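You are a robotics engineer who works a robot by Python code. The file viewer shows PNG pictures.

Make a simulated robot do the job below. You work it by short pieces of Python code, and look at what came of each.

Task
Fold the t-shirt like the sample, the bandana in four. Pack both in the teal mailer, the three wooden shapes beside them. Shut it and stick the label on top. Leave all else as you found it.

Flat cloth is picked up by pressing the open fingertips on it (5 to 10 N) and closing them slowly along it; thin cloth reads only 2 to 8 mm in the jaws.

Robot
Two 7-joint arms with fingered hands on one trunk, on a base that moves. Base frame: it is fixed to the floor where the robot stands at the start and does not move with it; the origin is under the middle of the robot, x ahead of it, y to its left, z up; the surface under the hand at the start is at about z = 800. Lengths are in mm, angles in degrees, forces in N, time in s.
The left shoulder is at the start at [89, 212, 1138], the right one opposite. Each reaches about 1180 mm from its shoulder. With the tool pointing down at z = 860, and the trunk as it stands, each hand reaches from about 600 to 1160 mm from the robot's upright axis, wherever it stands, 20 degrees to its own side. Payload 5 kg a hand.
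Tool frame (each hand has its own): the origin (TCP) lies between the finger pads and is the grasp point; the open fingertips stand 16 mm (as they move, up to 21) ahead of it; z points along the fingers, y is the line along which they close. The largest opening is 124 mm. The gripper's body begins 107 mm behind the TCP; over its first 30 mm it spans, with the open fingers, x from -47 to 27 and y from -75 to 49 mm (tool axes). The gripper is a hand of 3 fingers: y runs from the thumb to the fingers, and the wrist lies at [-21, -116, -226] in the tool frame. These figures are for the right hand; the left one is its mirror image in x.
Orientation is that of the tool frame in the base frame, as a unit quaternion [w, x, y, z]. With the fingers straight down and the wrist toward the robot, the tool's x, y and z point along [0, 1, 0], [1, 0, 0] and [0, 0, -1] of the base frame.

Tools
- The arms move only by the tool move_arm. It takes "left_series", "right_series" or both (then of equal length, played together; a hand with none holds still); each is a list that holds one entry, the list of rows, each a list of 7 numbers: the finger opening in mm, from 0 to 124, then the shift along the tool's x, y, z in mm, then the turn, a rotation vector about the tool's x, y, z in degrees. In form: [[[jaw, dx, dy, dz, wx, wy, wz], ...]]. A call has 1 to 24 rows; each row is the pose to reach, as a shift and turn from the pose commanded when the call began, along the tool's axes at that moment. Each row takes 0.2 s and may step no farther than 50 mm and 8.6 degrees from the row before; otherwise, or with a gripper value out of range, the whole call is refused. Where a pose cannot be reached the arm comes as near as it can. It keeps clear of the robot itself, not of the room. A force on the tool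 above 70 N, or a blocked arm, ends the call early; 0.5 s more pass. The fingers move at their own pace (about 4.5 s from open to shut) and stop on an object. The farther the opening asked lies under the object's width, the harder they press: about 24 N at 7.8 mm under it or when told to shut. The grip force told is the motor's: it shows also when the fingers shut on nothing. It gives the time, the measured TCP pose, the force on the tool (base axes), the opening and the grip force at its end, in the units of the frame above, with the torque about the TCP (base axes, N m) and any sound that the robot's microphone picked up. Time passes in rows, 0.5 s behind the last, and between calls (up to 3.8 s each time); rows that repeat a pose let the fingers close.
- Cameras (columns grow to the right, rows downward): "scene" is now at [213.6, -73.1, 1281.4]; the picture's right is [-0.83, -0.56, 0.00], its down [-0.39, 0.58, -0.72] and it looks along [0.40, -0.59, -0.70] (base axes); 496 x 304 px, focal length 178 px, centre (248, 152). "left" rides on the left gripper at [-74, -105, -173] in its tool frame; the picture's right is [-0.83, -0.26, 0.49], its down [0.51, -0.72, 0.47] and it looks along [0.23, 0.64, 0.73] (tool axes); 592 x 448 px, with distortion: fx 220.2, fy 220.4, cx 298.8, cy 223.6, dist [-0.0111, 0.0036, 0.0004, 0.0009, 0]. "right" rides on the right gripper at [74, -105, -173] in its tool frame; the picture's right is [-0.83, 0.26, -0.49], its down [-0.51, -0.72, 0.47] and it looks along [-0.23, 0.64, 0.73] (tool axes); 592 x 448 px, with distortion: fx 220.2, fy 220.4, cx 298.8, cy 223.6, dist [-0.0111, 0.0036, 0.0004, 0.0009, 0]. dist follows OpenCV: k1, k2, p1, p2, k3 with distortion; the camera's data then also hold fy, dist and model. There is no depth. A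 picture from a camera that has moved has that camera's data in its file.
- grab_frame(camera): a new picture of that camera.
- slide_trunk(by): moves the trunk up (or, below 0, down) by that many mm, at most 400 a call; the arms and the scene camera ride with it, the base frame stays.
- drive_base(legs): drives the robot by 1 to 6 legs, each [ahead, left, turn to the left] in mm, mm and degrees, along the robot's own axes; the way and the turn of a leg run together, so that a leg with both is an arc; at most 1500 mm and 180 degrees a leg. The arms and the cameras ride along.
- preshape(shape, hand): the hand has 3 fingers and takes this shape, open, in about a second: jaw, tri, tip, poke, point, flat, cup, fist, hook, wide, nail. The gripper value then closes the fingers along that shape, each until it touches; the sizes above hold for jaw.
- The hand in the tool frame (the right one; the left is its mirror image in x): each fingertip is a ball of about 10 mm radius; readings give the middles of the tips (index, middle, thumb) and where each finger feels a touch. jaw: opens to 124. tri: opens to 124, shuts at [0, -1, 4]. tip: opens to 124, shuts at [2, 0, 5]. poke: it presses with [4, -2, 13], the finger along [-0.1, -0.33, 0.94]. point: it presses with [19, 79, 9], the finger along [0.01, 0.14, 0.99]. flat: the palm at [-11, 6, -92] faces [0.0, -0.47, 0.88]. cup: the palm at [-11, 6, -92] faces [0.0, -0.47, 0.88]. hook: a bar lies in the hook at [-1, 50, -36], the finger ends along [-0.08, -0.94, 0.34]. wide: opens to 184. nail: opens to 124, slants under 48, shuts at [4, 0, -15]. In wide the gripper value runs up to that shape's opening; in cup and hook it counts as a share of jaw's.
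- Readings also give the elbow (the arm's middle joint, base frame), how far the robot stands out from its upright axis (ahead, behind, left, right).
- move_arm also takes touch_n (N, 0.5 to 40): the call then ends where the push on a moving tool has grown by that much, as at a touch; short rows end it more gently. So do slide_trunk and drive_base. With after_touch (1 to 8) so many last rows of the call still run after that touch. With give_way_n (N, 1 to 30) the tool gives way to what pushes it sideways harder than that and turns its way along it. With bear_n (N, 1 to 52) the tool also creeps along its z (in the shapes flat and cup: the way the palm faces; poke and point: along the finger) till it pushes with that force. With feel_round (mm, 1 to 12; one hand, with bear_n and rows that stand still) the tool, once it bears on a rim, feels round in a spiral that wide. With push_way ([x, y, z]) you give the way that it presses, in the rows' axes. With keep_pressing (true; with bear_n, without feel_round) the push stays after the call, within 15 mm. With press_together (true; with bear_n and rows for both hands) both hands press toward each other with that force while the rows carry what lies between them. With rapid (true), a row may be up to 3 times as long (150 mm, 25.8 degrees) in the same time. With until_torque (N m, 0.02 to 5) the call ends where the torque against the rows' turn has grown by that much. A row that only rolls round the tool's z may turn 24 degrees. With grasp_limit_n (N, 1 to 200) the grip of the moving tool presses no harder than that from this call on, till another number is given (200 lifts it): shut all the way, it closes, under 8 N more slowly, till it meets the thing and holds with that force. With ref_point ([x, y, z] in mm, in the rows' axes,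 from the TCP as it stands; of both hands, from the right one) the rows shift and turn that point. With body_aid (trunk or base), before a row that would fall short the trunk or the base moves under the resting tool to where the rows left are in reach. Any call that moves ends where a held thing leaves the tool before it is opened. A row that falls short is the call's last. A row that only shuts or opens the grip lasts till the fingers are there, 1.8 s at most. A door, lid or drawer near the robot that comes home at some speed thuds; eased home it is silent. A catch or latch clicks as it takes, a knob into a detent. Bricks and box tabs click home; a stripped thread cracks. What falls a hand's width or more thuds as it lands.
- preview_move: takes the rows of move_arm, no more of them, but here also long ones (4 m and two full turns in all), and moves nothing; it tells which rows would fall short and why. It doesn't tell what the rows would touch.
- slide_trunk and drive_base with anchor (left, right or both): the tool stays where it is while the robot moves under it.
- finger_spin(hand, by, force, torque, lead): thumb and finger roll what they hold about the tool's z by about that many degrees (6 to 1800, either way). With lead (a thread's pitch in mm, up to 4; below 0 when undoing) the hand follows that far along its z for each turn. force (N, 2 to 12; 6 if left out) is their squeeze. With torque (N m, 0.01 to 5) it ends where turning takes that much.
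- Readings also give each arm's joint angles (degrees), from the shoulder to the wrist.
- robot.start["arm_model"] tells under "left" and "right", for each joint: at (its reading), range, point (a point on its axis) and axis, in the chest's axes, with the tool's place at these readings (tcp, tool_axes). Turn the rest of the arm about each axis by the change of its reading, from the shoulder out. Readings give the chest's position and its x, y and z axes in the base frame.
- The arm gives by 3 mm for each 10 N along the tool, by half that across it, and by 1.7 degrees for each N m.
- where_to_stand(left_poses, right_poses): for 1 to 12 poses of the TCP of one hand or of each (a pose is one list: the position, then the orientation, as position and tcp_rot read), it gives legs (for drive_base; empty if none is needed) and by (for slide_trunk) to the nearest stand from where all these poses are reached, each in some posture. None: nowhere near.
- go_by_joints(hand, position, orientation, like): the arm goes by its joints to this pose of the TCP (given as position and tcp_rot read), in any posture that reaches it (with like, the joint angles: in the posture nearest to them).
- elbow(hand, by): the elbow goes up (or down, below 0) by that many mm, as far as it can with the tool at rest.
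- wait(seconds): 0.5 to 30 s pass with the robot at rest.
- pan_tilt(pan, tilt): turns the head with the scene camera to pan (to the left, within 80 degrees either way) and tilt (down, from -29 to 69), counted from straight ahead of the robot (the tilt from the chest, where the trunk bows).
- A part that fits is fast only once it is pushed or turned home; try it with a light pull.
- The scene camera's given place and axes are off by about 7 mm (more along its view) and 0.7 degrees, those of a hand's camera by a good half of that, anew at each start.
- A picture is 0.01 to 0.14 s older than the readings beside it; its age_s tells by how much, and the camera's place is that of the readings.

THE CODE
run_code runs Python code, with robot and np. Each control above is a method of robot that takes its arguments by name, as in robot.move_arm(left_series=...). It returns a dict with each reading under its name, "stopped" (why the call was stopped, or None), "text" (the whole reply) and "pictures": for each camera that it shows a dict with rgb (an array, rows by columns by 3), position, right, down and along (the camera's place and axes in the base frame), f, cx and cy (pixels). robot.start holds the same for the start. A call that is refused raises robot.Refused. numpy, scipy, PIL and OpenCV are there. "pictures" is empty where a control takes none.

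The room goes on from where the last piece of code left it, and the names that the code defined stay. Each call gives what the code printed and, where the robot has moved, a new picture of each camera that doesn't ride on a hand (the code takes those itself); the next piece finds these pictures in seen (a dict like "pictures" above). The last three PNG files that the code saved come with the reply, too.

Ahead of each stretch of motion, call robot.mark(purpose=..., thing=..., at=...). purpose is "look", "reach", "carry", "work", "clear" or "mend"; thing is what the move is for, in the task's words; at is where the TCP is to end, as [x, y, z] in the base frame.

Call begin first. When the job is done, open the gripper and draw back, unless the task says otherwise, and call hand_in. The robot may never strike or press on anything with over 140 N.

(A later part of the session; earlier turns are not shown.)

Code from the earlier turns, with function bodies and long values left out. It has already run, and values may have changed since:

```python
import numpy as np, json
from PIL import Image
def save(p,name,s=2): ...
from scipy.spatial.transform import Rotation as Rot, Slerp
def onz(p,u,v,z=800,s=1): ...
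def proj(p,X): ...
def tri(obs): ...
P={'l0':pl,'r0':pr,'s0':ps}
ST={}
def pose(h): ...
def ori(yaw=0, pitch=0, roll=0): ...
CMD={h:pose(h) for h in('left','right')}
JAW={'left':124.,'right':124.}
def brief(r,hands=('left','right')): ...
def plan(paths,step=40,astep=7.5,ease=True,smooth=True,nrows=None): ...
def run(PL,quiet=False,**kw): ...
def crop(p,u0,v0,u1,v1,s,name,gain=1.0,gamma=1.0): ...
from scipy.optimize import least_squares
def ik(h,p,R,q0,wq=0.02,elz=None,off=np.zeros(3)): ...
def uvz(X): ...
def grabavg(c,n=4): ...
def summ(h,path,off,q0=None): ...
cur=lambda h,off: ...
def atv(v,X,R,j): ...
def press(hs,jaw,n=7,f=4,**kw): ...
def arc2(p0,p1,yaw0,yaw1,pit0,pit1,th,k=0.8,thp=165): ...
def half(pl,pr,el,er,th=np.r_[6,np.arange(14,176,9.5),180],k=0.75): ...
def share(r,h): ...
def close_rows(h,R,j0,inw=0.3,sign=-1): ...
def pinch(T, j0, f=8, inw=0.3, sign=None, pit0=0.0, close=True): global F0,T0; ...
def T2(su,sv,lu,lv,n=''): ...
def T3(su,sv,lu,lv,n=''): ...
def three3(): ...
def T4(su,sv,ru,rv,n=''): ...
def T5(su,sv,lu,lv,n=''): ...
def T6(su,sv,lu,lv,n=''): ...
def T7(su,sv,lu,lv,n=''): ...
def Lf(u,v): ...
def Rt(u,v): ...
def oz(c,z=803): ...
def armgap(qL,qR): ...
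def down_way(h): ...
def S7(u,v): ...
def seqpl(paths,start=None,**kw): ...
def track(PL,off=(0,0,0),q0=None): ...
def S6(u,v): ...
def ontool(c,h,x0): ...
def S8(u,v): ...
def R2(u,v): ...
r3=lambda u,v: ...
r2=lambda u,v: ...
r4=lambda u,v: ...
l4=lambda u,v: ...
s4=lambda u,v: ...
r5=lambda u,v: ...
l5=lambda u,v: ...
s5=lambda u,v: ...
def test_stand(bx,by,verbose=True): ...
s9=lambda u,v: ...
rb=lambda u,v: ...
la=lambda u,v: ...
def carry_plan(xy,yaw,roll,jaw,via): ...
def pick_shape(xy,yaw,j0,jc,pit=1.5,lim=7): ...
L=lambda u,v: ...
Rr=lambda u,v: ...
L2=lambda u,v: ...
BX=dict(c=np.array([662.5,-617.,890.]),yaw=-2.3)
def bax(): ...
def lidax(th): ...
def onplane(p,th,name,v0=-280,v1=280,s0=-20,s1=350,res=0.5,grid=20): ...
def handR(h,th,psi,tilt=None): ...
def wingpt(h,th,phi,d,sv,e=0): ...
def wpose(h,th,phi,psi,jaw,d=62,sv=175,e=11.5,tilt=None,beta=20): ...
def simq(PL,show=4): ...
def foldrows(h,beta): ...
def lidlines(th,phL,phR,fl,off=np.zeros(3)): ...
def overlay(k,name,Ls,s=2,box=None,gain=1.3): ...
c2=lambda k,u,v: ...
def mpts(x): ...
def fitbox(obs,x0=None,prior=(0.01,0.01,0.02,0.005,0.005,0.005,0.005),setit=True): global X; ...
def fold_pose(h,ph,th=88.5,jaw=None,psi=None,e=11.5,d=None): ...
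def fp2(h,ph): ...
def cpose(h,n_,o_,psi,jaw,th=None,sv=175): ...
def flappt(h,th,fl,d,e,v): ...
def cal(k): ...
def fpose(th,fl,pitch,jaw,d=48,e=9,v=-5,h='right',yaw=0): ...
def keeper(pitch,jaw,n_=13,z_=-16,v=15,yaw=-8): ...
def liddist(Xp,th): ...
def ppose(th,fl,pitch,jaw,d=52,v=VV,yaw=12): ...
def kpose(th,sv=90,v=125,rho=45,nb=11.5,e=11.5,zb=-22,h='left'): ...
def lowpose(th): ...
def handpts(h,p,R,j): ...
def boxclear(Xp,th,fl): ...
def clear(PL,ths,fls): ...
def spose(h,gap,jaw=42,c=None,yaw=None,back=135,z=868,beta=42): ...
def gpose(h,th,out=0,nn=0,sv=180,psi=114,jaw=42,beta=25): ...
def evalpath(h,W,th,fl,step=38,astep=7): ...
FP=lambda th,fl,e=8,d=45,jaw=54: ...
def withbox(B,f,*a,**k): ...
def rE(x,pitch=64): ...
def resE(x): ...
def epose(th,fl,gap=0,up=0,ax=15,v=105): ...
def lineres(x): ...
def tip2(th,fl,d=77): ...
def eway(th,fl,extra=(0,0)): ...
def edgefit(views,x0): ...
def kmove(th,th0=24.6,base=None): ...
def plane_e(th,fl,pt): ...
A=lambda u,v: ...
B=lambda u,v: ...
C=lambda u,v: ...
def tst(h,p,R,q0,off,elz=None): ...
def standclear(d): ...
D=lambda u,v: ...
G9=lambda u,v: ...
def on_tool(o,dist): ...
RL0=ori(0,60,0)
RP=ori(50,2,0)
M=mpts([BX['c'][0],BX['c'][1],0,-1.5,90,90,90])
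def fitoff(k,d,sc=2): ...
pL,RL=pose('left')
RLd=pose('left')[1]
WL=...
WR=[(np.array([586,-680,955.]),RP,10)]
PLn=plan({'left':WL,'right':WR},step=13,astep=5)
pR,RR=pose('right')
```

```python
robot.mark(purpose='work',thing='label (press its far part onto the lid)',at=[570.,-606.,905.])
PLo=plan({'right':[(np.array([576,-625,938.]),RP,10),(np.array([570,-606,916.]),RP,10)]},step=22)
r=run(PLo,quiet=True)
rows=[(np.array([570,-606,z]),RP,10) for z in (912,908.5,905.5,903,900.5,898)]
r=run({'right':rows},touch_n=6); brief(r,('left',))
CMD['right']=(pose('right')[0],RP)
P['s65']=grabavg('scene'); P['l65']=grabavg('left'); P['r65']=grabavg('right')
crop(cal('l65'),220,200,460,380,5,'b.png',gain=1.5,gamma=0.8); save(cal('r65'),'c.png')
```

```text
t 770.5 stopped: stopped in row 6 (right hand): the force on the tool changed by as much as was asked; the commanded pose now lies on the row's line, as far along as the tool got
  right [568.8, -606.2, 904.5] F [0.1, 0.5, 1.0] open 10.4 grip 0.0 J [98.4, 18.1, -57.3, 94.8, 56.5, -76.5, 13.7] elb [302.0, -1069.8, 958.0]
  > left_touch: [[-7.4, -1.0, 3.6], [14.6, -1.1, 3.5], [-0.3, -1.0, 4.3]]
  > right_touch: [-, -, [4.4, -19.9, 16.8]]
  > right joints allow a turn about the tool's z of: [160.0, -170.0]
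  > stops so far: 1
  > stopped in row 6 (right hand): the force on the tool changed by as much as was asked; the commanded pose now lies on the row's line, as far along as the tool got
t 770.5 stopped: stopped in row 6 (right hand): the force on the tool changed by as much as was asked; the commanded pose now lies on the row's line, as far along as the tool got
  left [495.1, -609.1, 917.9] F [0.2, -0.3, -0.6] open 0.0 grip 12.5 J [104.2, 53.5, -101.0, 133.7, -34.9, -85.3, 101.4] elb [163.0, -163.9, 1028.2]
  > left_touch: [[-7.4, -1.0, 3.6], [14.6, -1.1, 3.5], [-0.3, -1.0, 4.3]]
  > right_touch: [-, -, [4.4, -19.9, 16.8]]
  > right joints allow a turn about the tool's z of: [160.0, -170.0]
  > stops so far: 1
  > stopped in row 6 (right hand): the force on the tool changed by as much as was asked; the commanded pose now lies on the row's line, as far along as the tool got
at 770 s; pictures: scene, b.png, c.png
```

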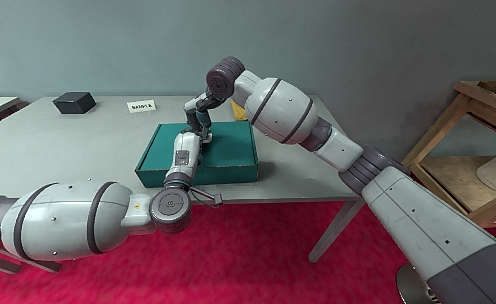

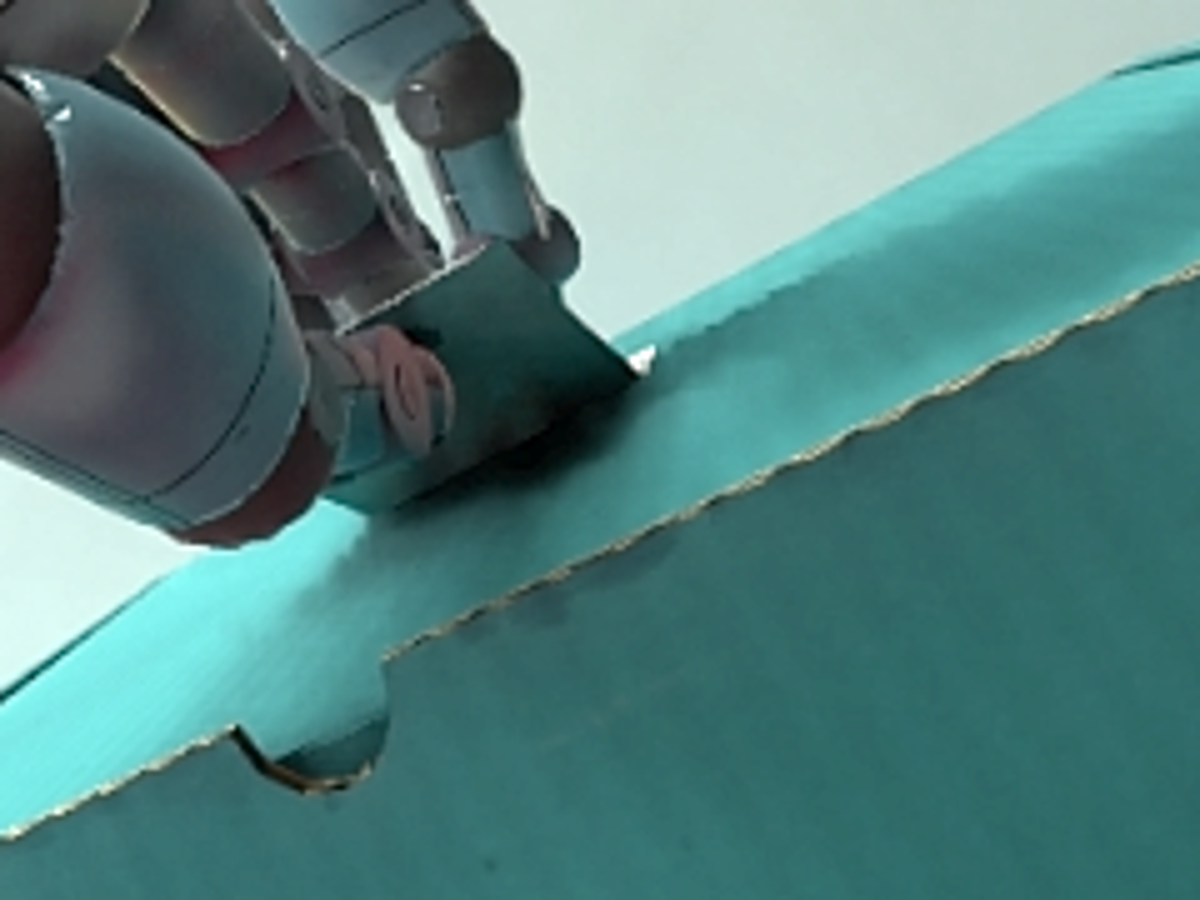

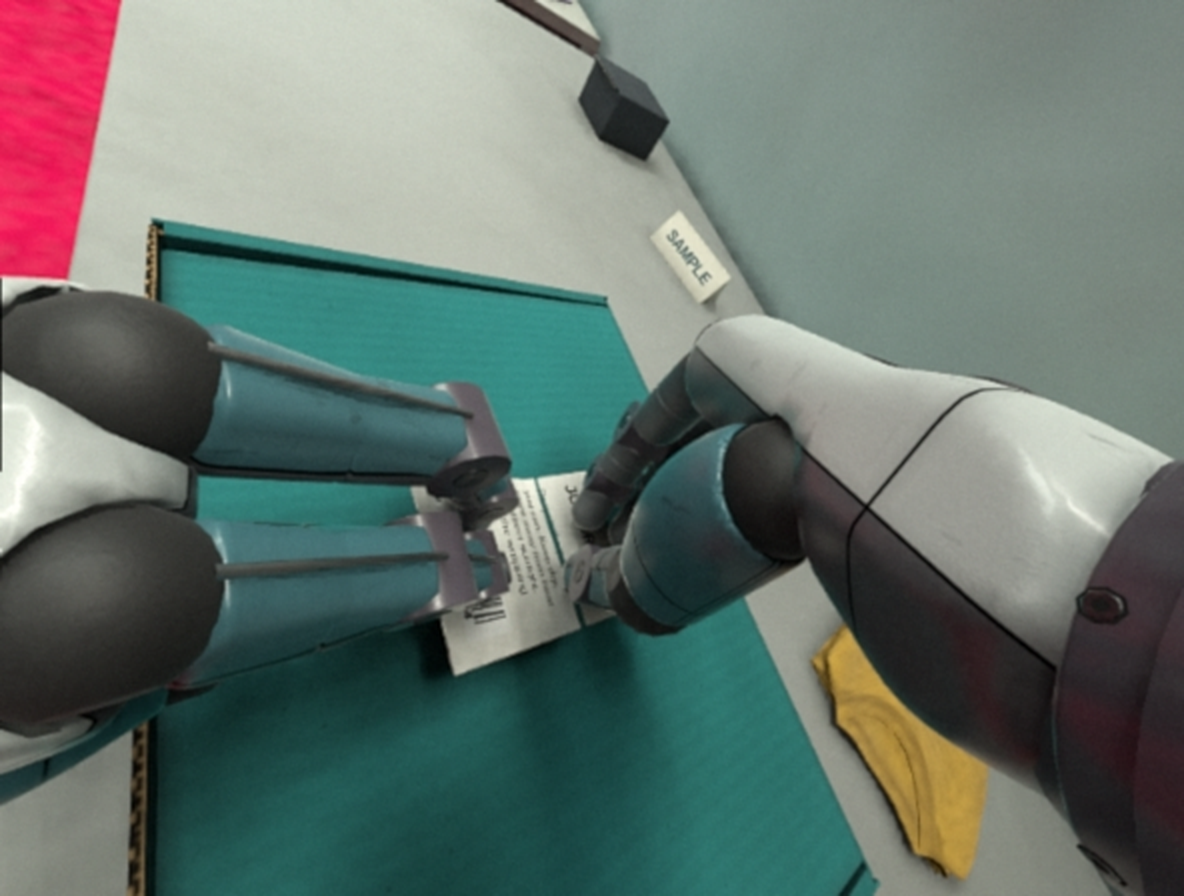

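```python
RP2=ori(50,-3,0); pr=pose('right')[0]
rows=[(pr+[1.0*(i+1)*min(1,3/(i+1)),0,0],Slerp([0,1],Rot.concatenate([RP,RP2]))(min(1,(i+1)/3)),10) for i in range(6)]
r=run({'right':rows},bear_n=6,keep_pressing=True)
CMD['right']=(pose('right')[0],RP2)
pl=np.array([496,-609,918.]); CMD['left']=(pl,RL0); yT=RL0.apply([0,1,0]); zT=RL0.apply([0,0,1])
robot.mark(purpose='clear',thing='label',at=[478.,-490.,925.])
r=run({'left':[(pl+3*yT,RL0,14),(pl+6*yT,RL0,14),(pl+7*yT,RL0,14),(pl+7*yT-8*zT,RL0,14),(pl+7*yT-20*zT,RL0,14),(pl+7*yT-34*zT,RL0,14)]},grasp_limit_n=200)
brief(r,('right',))
P['s66']=grabavg('scene'); P['l66']=grabavg('left'); P['r66']=grabavg('right')
crop(cal('l66'),220,200,460,380,5,'b.png',gain=1.5,gamma=0.8); save(cal('r66'),'c.png')
```

```text
t 772.2 stopped: None
  right [572.1, -605.5, 905.2] F [0.8, 0.5, 7.6] open 7.6 grip 0.0 J [100.4, 16.1, -58.1, 91.1, 58.6, -80.3, 12.9] elb [312.1, -1054.0, 972.0]
  > left_touch: [[-8.2, -0.9, 3.7], [15.8, -1.2, 4.8], [0.2, -1.3, 4.3]]
  > right_touch: [[12.3, 14.3, 15.7], [-11.3, 10.9, 15.7], -]
  > right joints allow a turn about the tool's z of: [170.0, -160.0]
  > stops so far: 1
t 774.0 stopped: None
  left [469.6, -609.3, 940.9] F [0.2, -0.2, -0.5] open 17.4 grip 0.0 J [104.9, 54.7, -100.4, 138.3, -33.8, -87.7, 99.0] elb [156.9, -157.1, 1034.8]
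  > left_touch: [-, -, [-0.5, -10.6, 3.2]]
  > right_touch: [[13.8, 16.0, 16.1], -, -]
  > left joints allow a turn about the tool's z of: [110.0, -130.0]
  > stops so far: 1
t 774.0 stopped: None
  right [572.9, -606.3, 904.4] F [1.8, 0.0, 6.5] open 9.8 grip 0.1 J [100.4, 16.2, -58.1, 90.9, 58.6, -80.2, 12.8] elb [312.1, -1054.0, 972.0]
  > left_touch: [-, -, [-0.5, -10.6, 3.2]]
  > right_touch: [[13.8, 16.0, 16.1], -, -]
  > left joints allow a turn about the tool's z of: [110.0, -130.0]
  > stops so far: 1
at 774 s; pictures: scene, b.png, c.png
```

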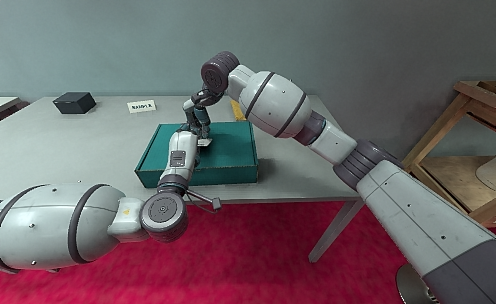

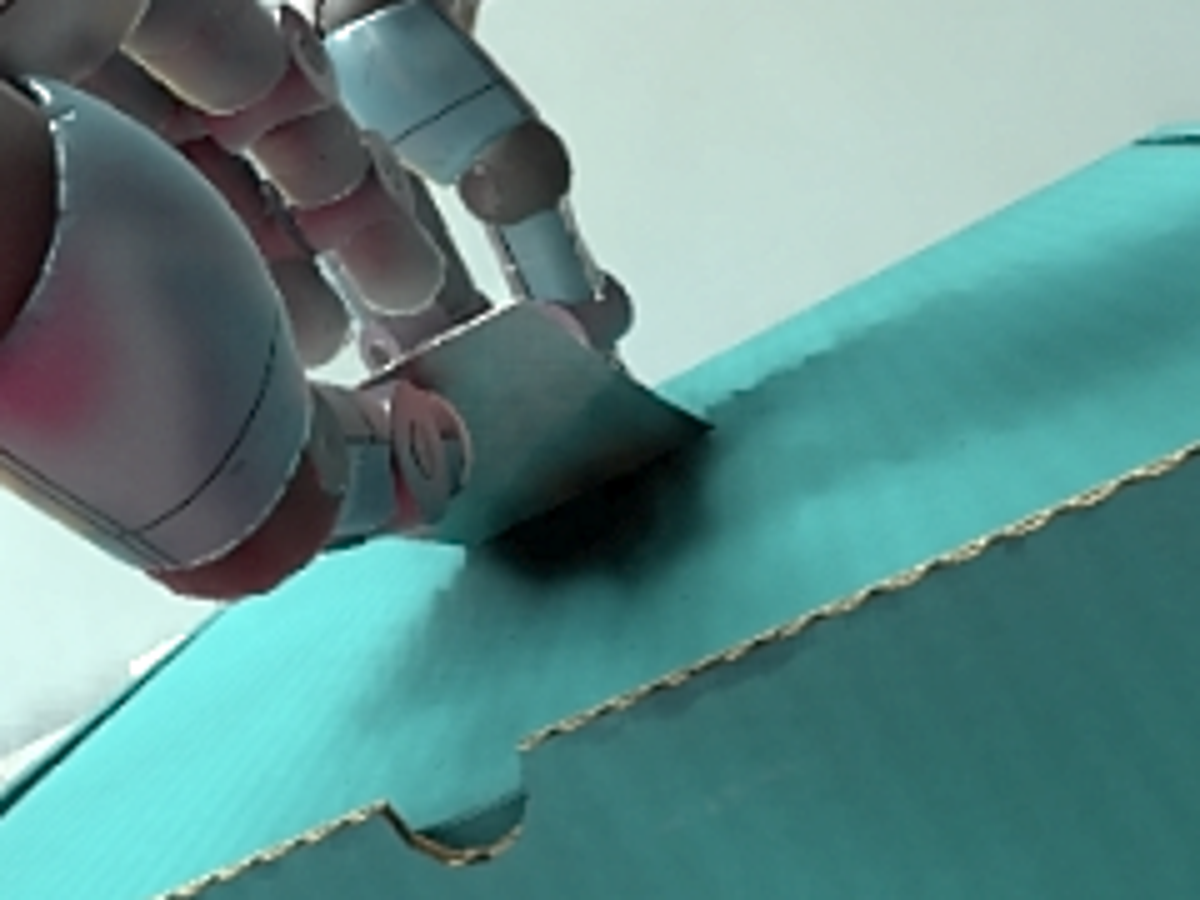

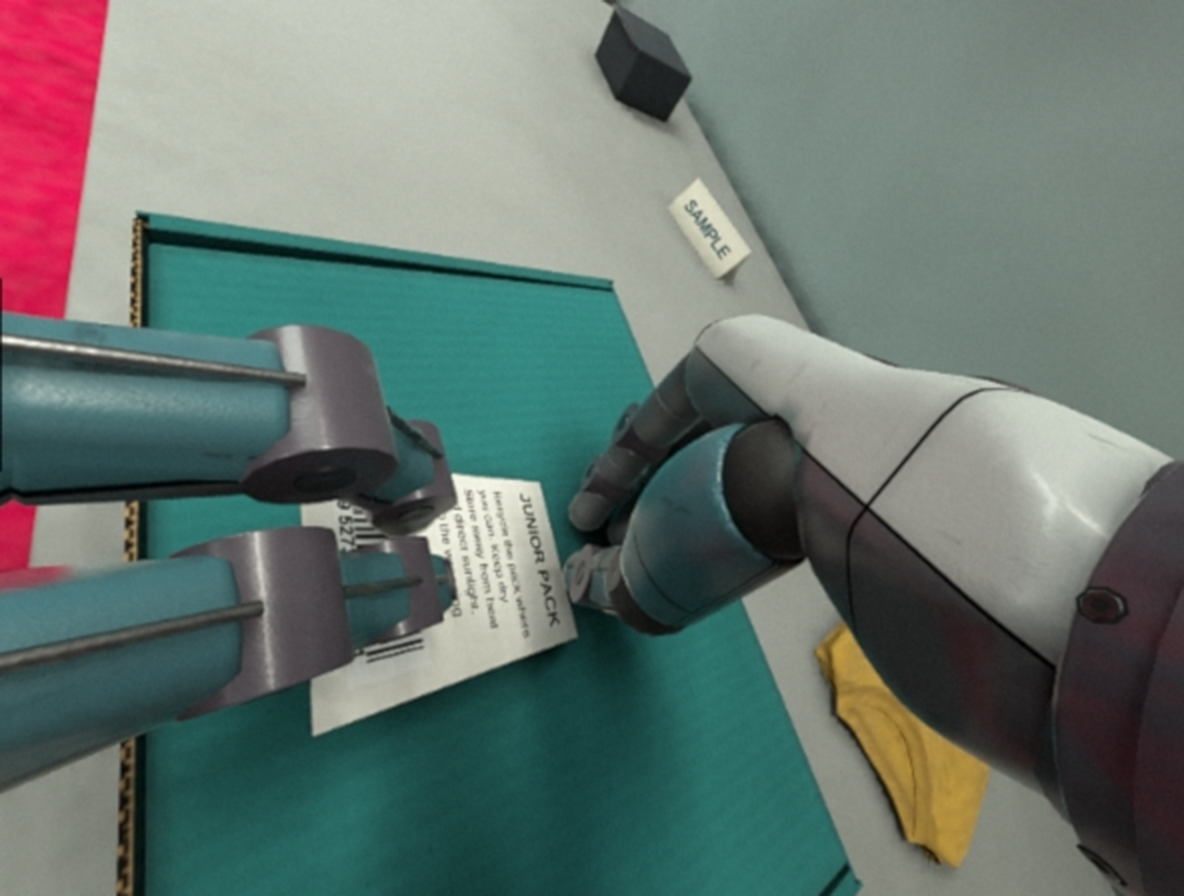

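```python
pL,RL=pose('left'); th_=pL+RL.apply(ST['left_fingertips'][2]); print(pL,th_,ST['left_fingertips'])
crop(cal('l66'),270,230,380,330,10,'a.png',gain=1.6,gamma=0.75)
crop(cal('r66'),140,225,320,380,6,'b.png',gain=1.2)
crop(cal('r65'),190,225,330,350,7,'c.png',gain=1.2)
for z in(889,):
    print(onz(cal('r66'),577,638,z,2),onz(cal('r66'),541,482,z,2))
for k in('s64','s65','s66'):
    im=P[k]['rgb'].astype(float); print(k,np.abs(im[160:186,225:262]-P['s64']['rgb'][160:186,225:262]).mean(),np.abs(im[120:160,135:165]-P['s64']['rgb'][120:160,135:165]).mean())
```

```text
[ 469.6 -609.3  940.9] [ 462.2 -609.   921.2] [[-9.5, 17.1, 4.9], [14.8, 17.3, 4.8], [0.4, -20.8, 3.5]]
[ 556.4 -644.1  889. ] [ 561.7 -567.3  889. ]
s64 0.0 0.0
s65 6.796950796950797 0.8141666666666667
s66 10.207900207900208 2.013333333333333
at 774 s; pictures: a.png, b.png, c.png
```

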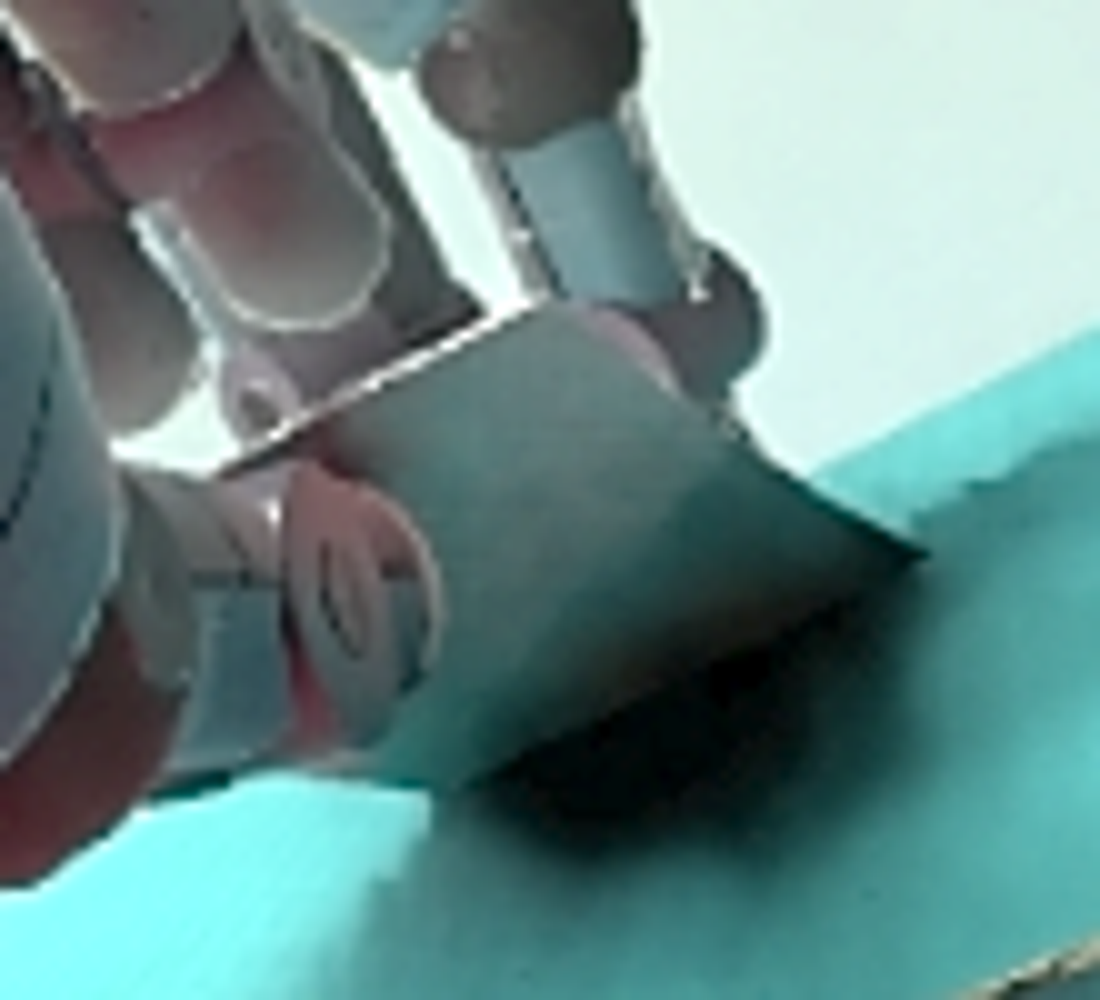

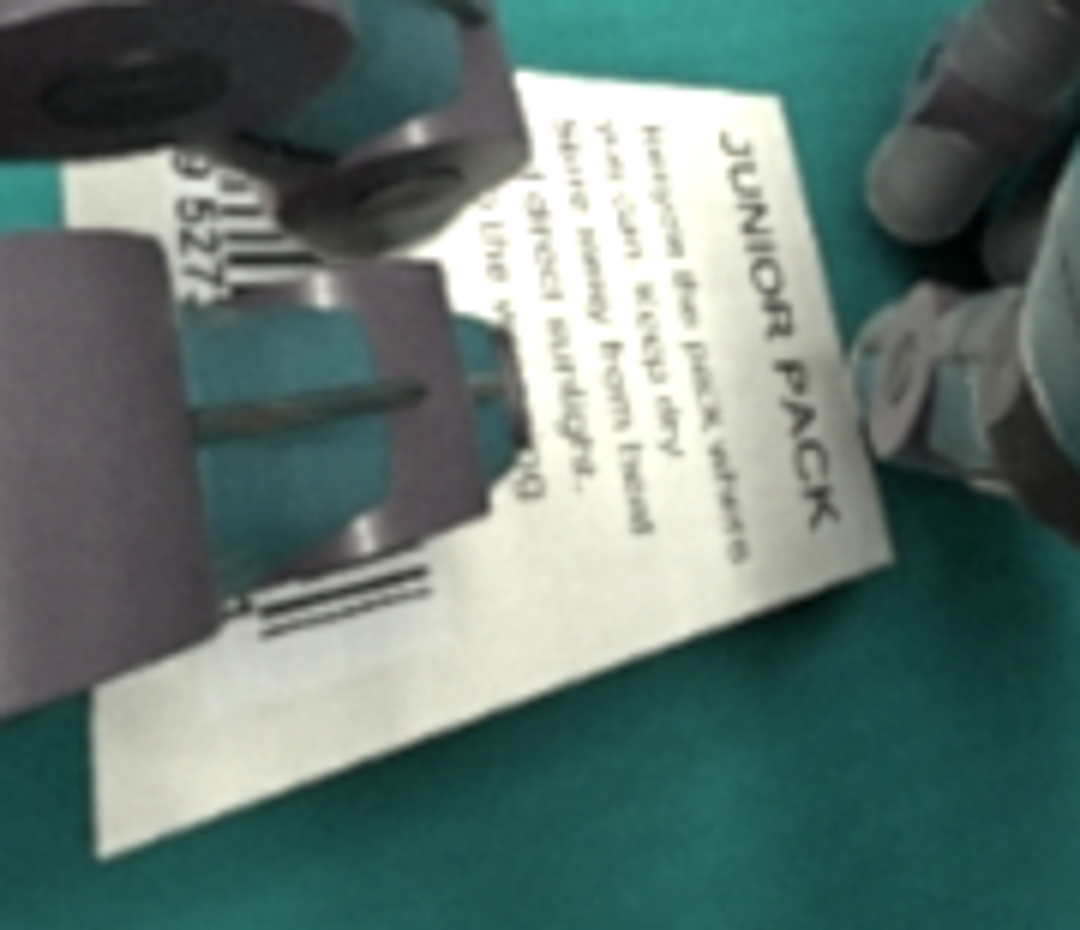

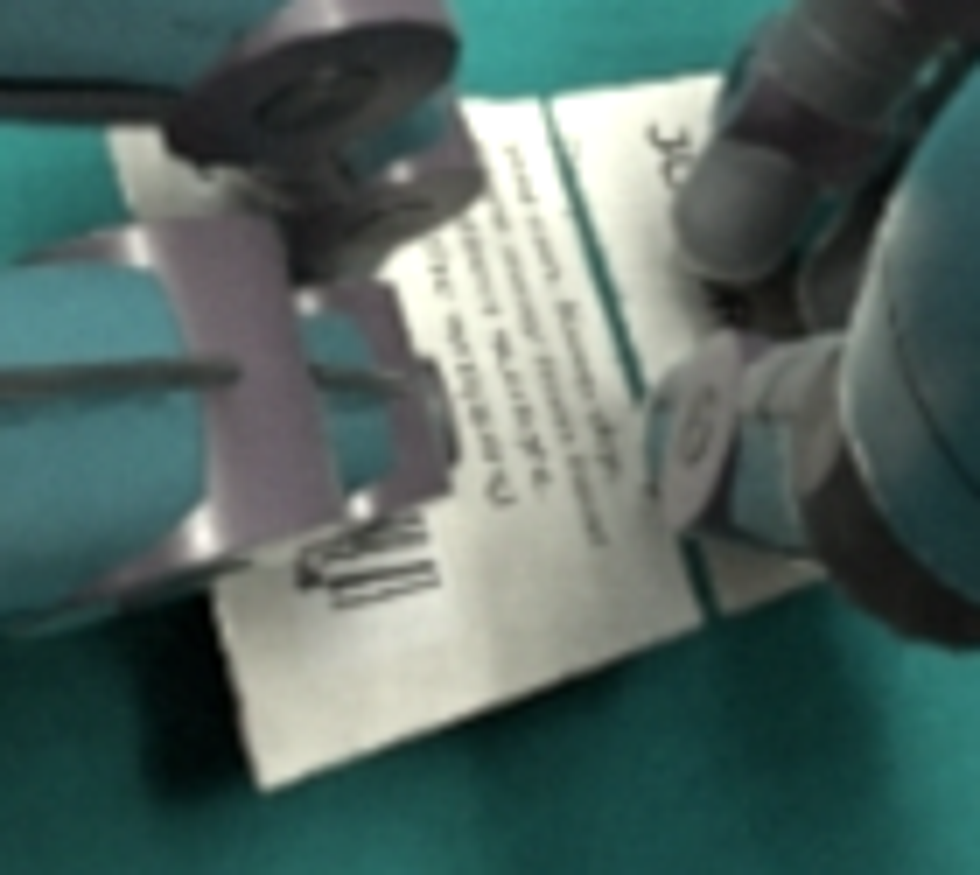

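```python
RL1=ori(0,50,0); JL=14
TL=np.array([0.4,-(JL/2+10.7),3.0])
def Lth(x,z,R=RL1,y=-609.,J=JL): return (np.array([x,y,z])-R.apply([0.4,-(J/2+10.7),3.0]),R,J)
RP3=ori(50,-1.5,0)
def hgap(L,Rr):
    HL,rl=handpts('left',*L); HR,rr=handpts('right',*Rr); Dm=np.linalg.norm(HL[:,None]-HR[None],axis=2)-rl[:,None]-rr[None]; i=np.unravel_index(Dm.argmin(),Dm.shape); return round(Dm.min()),i,round(Dm[:,11].min())
print('now',hgap((*pose('left'),17),(*pose('right'),10)))
for x,z in((540,918),(537,905)):
    print(hgap(Lth(457,902),(np.array([x,-606,z]),RP3,3)),hgap(Lth(457,903,ori(0,56,0)),(np.array([x,-606,z]),RP3,3)))
L1=Lth(457,902); print(L1[0])
HL,rl=handpts('left',*L1); print((boxclear(HL,-2,90)[:,1]-rl).round())
q=np.array(ST['left_joint angles']); q,e1,e2=ik('left',L1[0],L1[1],q); print(q,e1)
qr,_,_=ik('right',np.array([537,-606,905.]),RP3,np.array(ST['right_joint angles'])); print(qr,armgap(q,qr),armgap(np.array(ST['left_joint angles']),np.array(ST['right_joint angles'])))
q2,e1,e2=ik('left',L1[0]+[-30,0,5],L1[1],q); print(q2,e1)
```

```text
now (40, (np.int64(8), np.int64(11)), 40)
(21, (np.int64(1), np.int64(3)), 53) (23, (np.int64(1), np.int64(3)), 56)
(17, (np.int64(1), np.int64(3)), 41) (20, (np.int64(1), np.int64(3)), 44)
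[ 466.1 -609.4  917.5]
[  8.  32.  31.   8.  24.  57.  65.  65. 107. 107.  75. 142.]
[106.4  55.2 -99.  139.2 -21.5 -85.8  97.1] 0.0008395730301805817
[ 98.6  18.1 -58.1  98.   56.9 -80.9  16.9] 40.68404225846683 47.95603613572314
[105.7  55.9 -99.6 143.1 -22.7 -88.9  96.2] 0.00039494406288410097
at 774 s; pictures: none, as the robot has not moved
```

```python
CMD['right']=(pose('right')[0],RP2); JAW['left']=14; JAW['right']=10
sl1=Slerp([0,1],Rot.concatenate([RL0,RL1]))
WL=[Lth(459.5,911,sl1(0.55)),Lth(457.5,903)]
WR=[(np.array([570,-606,918.]),RP2,3),(np.array([552,-606,922.]),RP3,3),(np.array([538,-606,915.]),RP3,3)]
PLp=plan({'left':WL,'right':WR},step=9,astep=2); print(len(PLp['left']))
robot.mark(purpose='mend',thing='label (lay it down and press it on again)',at=[537.,-606.,903.])
r=run(PLp)
P['l67']=grabavg('left'); P['r67']=grabavg('right')
crop(cal('l67'),250,220,410,340,7,'a.png',gain=1.6,gamma=0.75); save(cal('r67'),'c.png')
```

```text
7
t 776.2 stopped: None
  left [465.9, -609.7, 918.1] F [0.1, 0.0, -0.5] open 16.2 grip 0.1 J [106.4, 54.9, -98.8, 139.3, -21.2, -86.4, 97.0] elb [158.2, -155.9, 1043.2]
  right [537.5, -605.4, 912.0] F [0.4, -0.1, 0.3] open 2.0 grip 0.0 J [99.0, 17.9, -57.7, 97.9, 57.2, -81.5, 16.9] elb [305.0, -1067.9, 963.0]
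  > left_touch: [-, -, [0.1, -10.3, 3.4]]
  > left joints allow a turn about the tool's z of: [100.0, -40.0]
  > right joints allow a turn about the tool's z of: [160.0, -180.0]
  > stops so far: 1
at 776 s; pictures: scene, a.png, c.png
```

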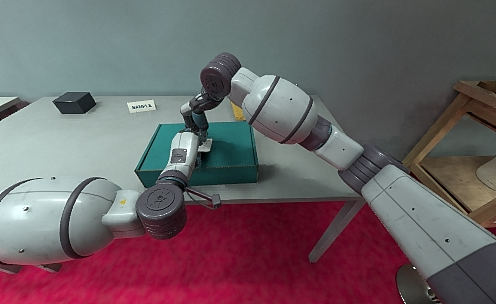

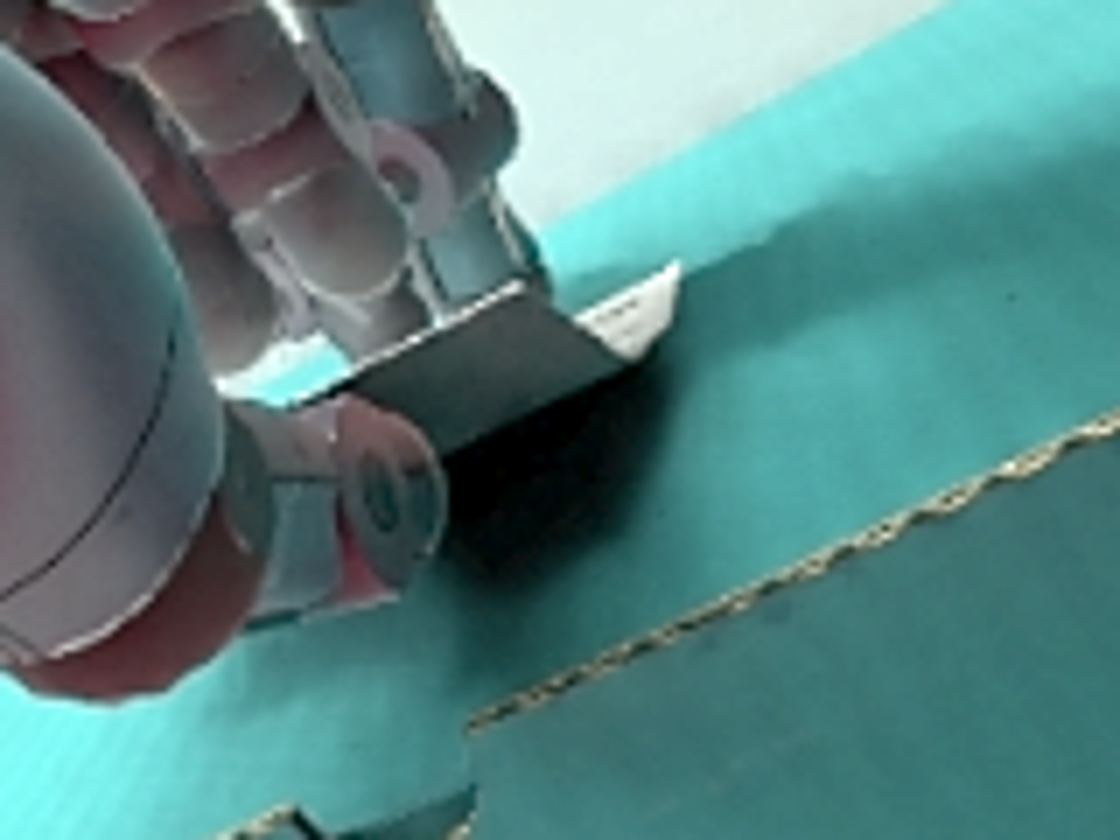

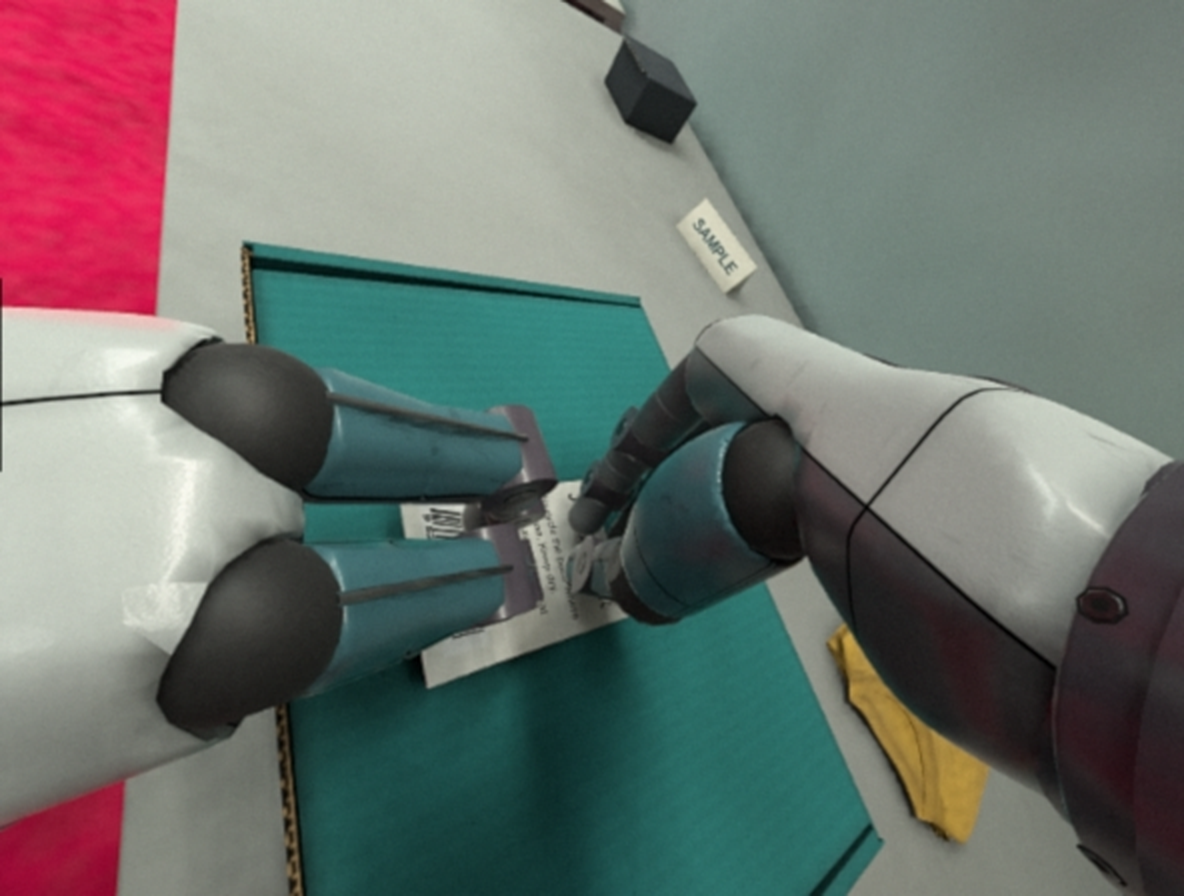

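```python
pr=np.array([538,-606,915.])
r=run({'right':[(np.array([537.5,-606,z]),RP3,3) for z in (910,906.5)]},quiet=True)
r=run({'right':[(np.array([537.5,-606,906.5]),RP3,3)]*8},bear_n=10,keep_pressing=True)
P['r68']=grabavg('right'); P['l68']=grabavg('left')
pl,Rl=CMD['left']
r=run({'left':[(pl+[-2.0*(i+1),0,0],Rl,14) for i in range(4)]},touch_n=3); brief(r,('right',))
P['r69']=grabavg('right'); P['l69']=grabavg('left')
crop(cal('l68'),250,220,410,340,6,'a.png',gain=1.6,gamma=0.75); crop(cal('l69'),250,220,410,340,6,'b.png',gain=1.6,gamma=0.75)
a=np.concatenate([P['r68']['rgb'][220:370,190:330],P['r69']['rgb'][220:370,190:330]],1); Image.fromarray(a).resize((a.shape[1]*5,a.shape[0]*5),Image.BICUBIC).save('c.png')
```

```text
t 779.2 stopped: None
  right [536.7, -605.1, 903.3] F [0.7, 0.8, 9.4] open 2.0 grip 0.1 J [98.1, 18.0, -57.8, 98.1, 56.6, -80.7, 16.7] elb [302.0, -1069.1, 956.1]
  > left_touch: [-, -, [-0.2, -8.7, 1.7]]
  > right_touch: [[12.3, 12.3, 15.9], [-16.2, 7.4, 15.0], -]
  > right joints allow a turn about the tool's z of: [160.0, -180.0]
  > stops so far: 1
t 780.4 stopped: stopped in row 3 (left hand): the force on the tool changed by as much as was asked; the commanded pose now lies on the row's line, as far along as the tool got
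  left [463.3, -609.6, 918.2] F [0.1, 0.3, -0.5] open 16.8 grip 0.1 J [106.0, 55.0, -98.6, 139.5, -21.4, -86.5, 96.8] elb [157.1, -156.0, 1042.1]
  > left_touch: [-, -, [0.0, -11.4, -1.6]]
  > right_touch: [[11.8, 11.2, 15.9], [-17.5, 6.8, 14.4], -]
  > left joints allow a turn about the tool's z of: [100.0, -40.0]
  > stops so far: 1
  > stopped in row 3 (left hand): the force on the tool changed by as much as was asked; the commanded pose now lies on the row's line, as far along as the tool got
t 780.4 stopped: stopped in row 3 (left hand): the force on the tool changed by as much as was asked; the commanded pose now lies on the row's line, as far along as the tool got
  right [536.1, -605.2, 903.3] F [-0.4, 0.6, 9.2] open 1.7 grip 0.1 J [98.1, 18.1, -57.7, 98.1, 56.7, -80.7, 16.7] elb [301.0, -1068.9, 955.9]
  > left_touch: [-, -, [0.0, -11.4, -1.6]]
  > right_touch: [[11.8, 11.2, 15.9], [-17.5, 6.8, 14.4], -]
  > left joints allow a turn about the tool's z of: [100.0, -40.0]
  > stops so far: 1
  > stopped in row 3 (left hand): the force on the tool changed by as much as was asked; the commanded pose now lies on the row's line, as far along as the tool got
at 780 s; pictures: scene, a.png, b.png, c.png
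```

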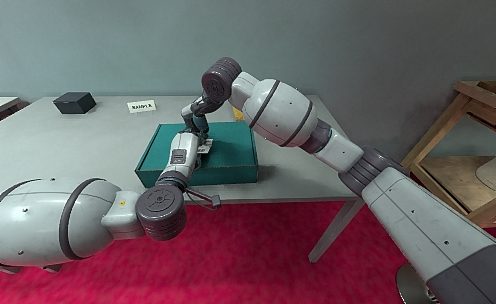

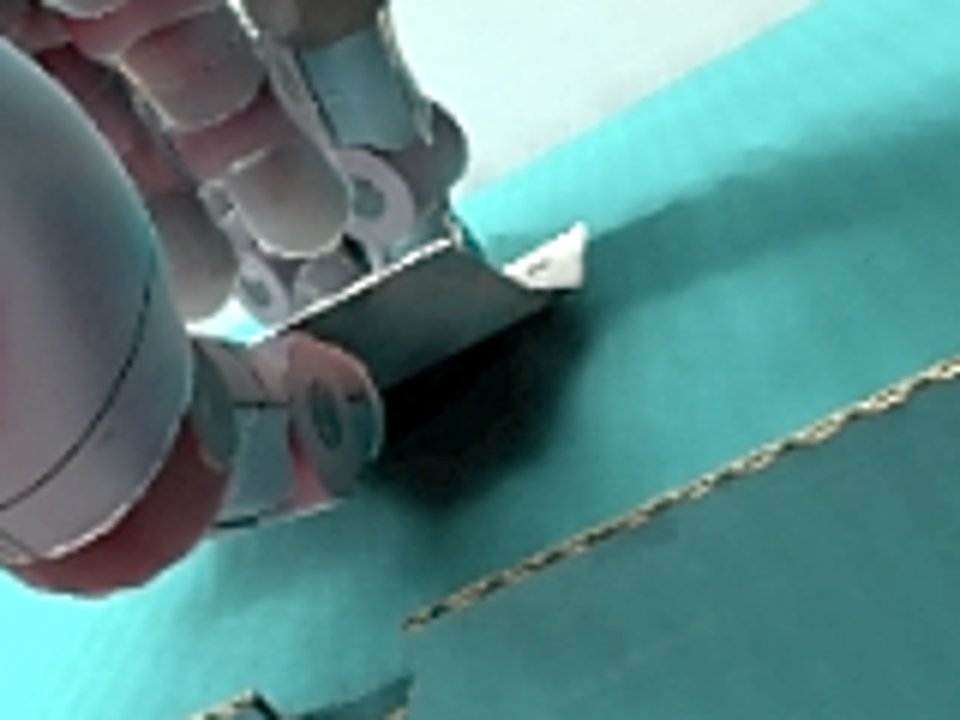

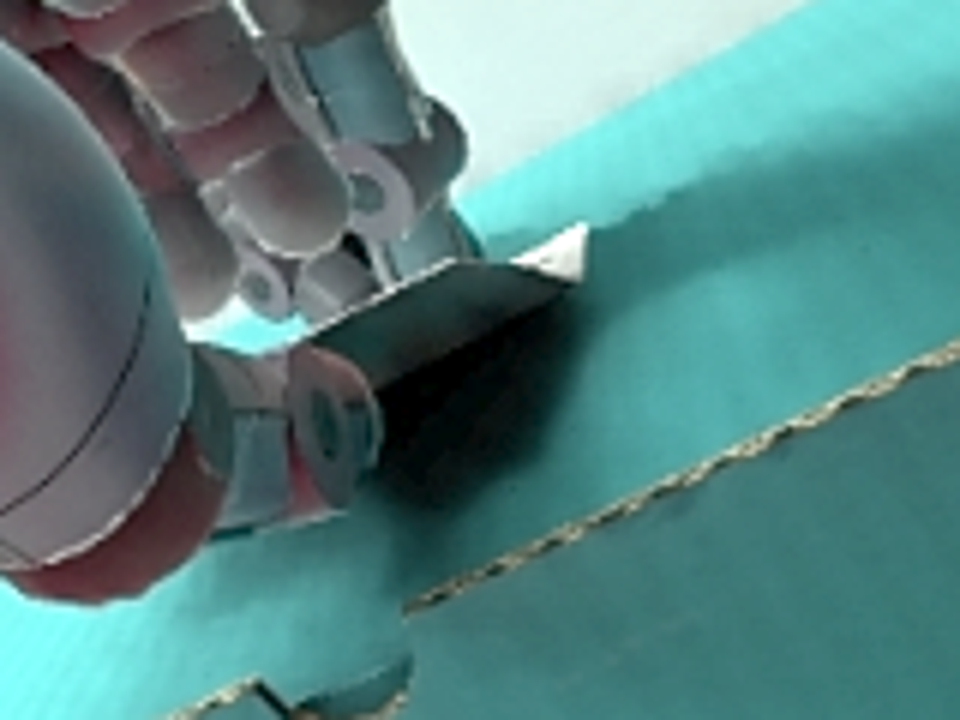

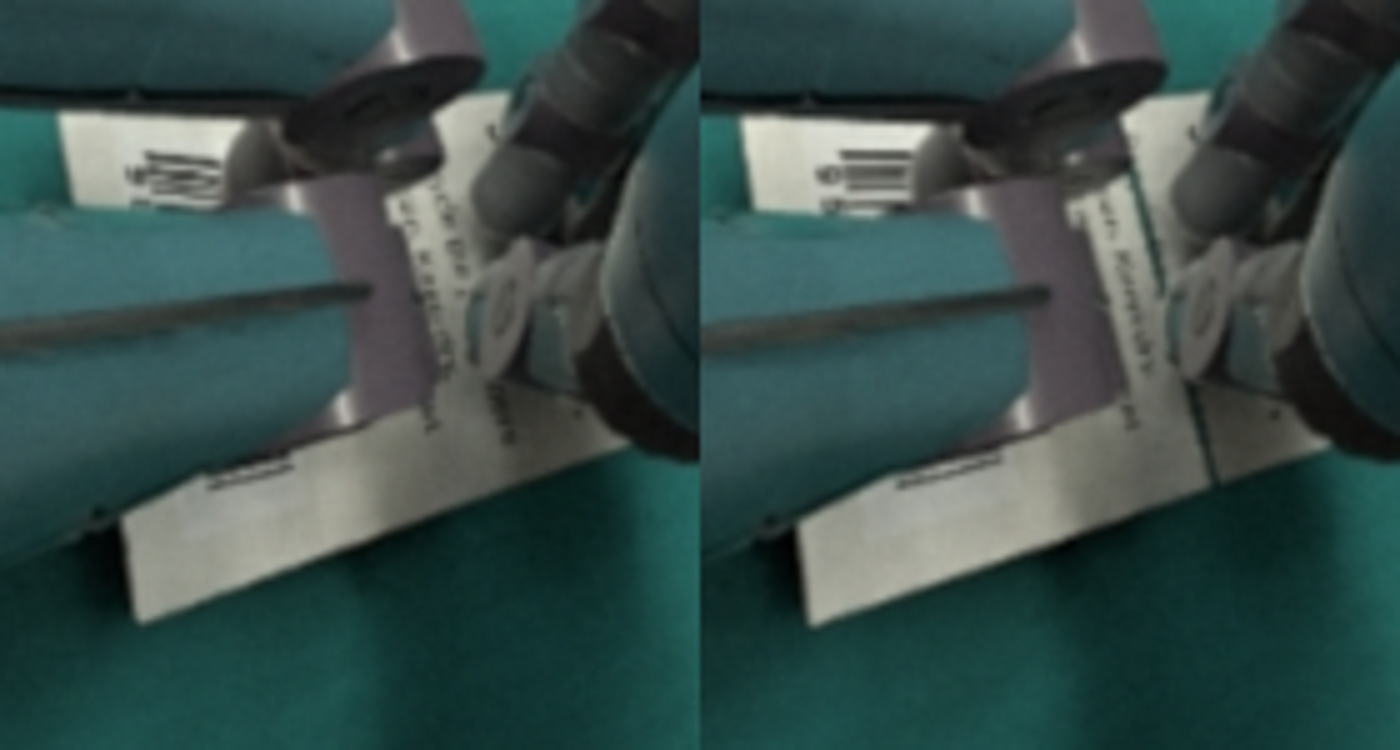

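```python
CMD['right']=(pose('right')[0],RP3)
r=run({'right':[(CMD['right'][0],RP3,3)]*5},bear_n=18,keep_pressing=True)
pl=pose('left')[0]; CMD['left']=(pl,RL1)
r=run({'left':[(pl+[-2.5*(i+1),0,-0.15*(i+1)],RL1,14) for i in range(8)]},touch_n=10); brief(r,('right',))
P['r70']=grabavg('right'); P['l70']=grabavg('left')
crop(cal('l70'),250,220,410,340,6,'b.png',gain=1.6,gamma=0.75)
a=np.concatenate([P['r69']['rgb'][220:370,190:330],P['r70']['rgb'][220:370,190:330]],1); Image.fromarray(a).resize((a.shape[1]*5,a.shape[0]*5),Image.BICUBIC).save('c.png')
```

```text
t 781.9 stopped: None
  right [536.4, -605.2, 902.6] F [-0.1, -0.1, 16.5] open 6.7 grip 0.1 J [97.9, 18.1, -57.7, 98.2, 56.5, -80.3, 16.6] elb [300.9, -1069.9, 955.0]
  > left_touch: [-, -, [0.0, -9.1, 4.4]]
  > right_touch: [[12.7, 10.2, 14.4], [-12.2, 6.9, 14.7], -]
  > right joints allow a turn about the tool's z of: [160.0, -180.0]
  > stops so far: 1
t 784.9 stopped: None
  left [443.4, -610.0, 917.0] F [0.0, -0.2, -0.4] open 15.4 grip 0.0 J [104.5, 55.4, -98.6, 141.8, -22.9, -88.3, 96.2] elb [151.8, -154.0, 1035.0]
  > right_touch: [[12.7, 12.7, 16.5], [-13.5, 7.4, 15.4], -]
  > left joints allow a turn about the tool's z of: [100.0, -120.0]
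  > stops so far: 1
t 784.9 stopped: None
  right [536.5, -605.0, 903.1] F [0.5, 1.0, 17.5] open 2.5 grip 0.0 J [98.0, 18.1, -57.8, 98.2, 56.4, -80.4, 16.5] elb [300.9, -1069.9, 955.0]
  > right_touch: [[12.7, 12.7, 16.5], [-13.5, 7.4, 15.4], -]
  > left joints allow a turn about the tool's z of: [100.0, -120.0]
  > stops so far: 1
at 785 s; pictures: scene, b.png, c.png
```

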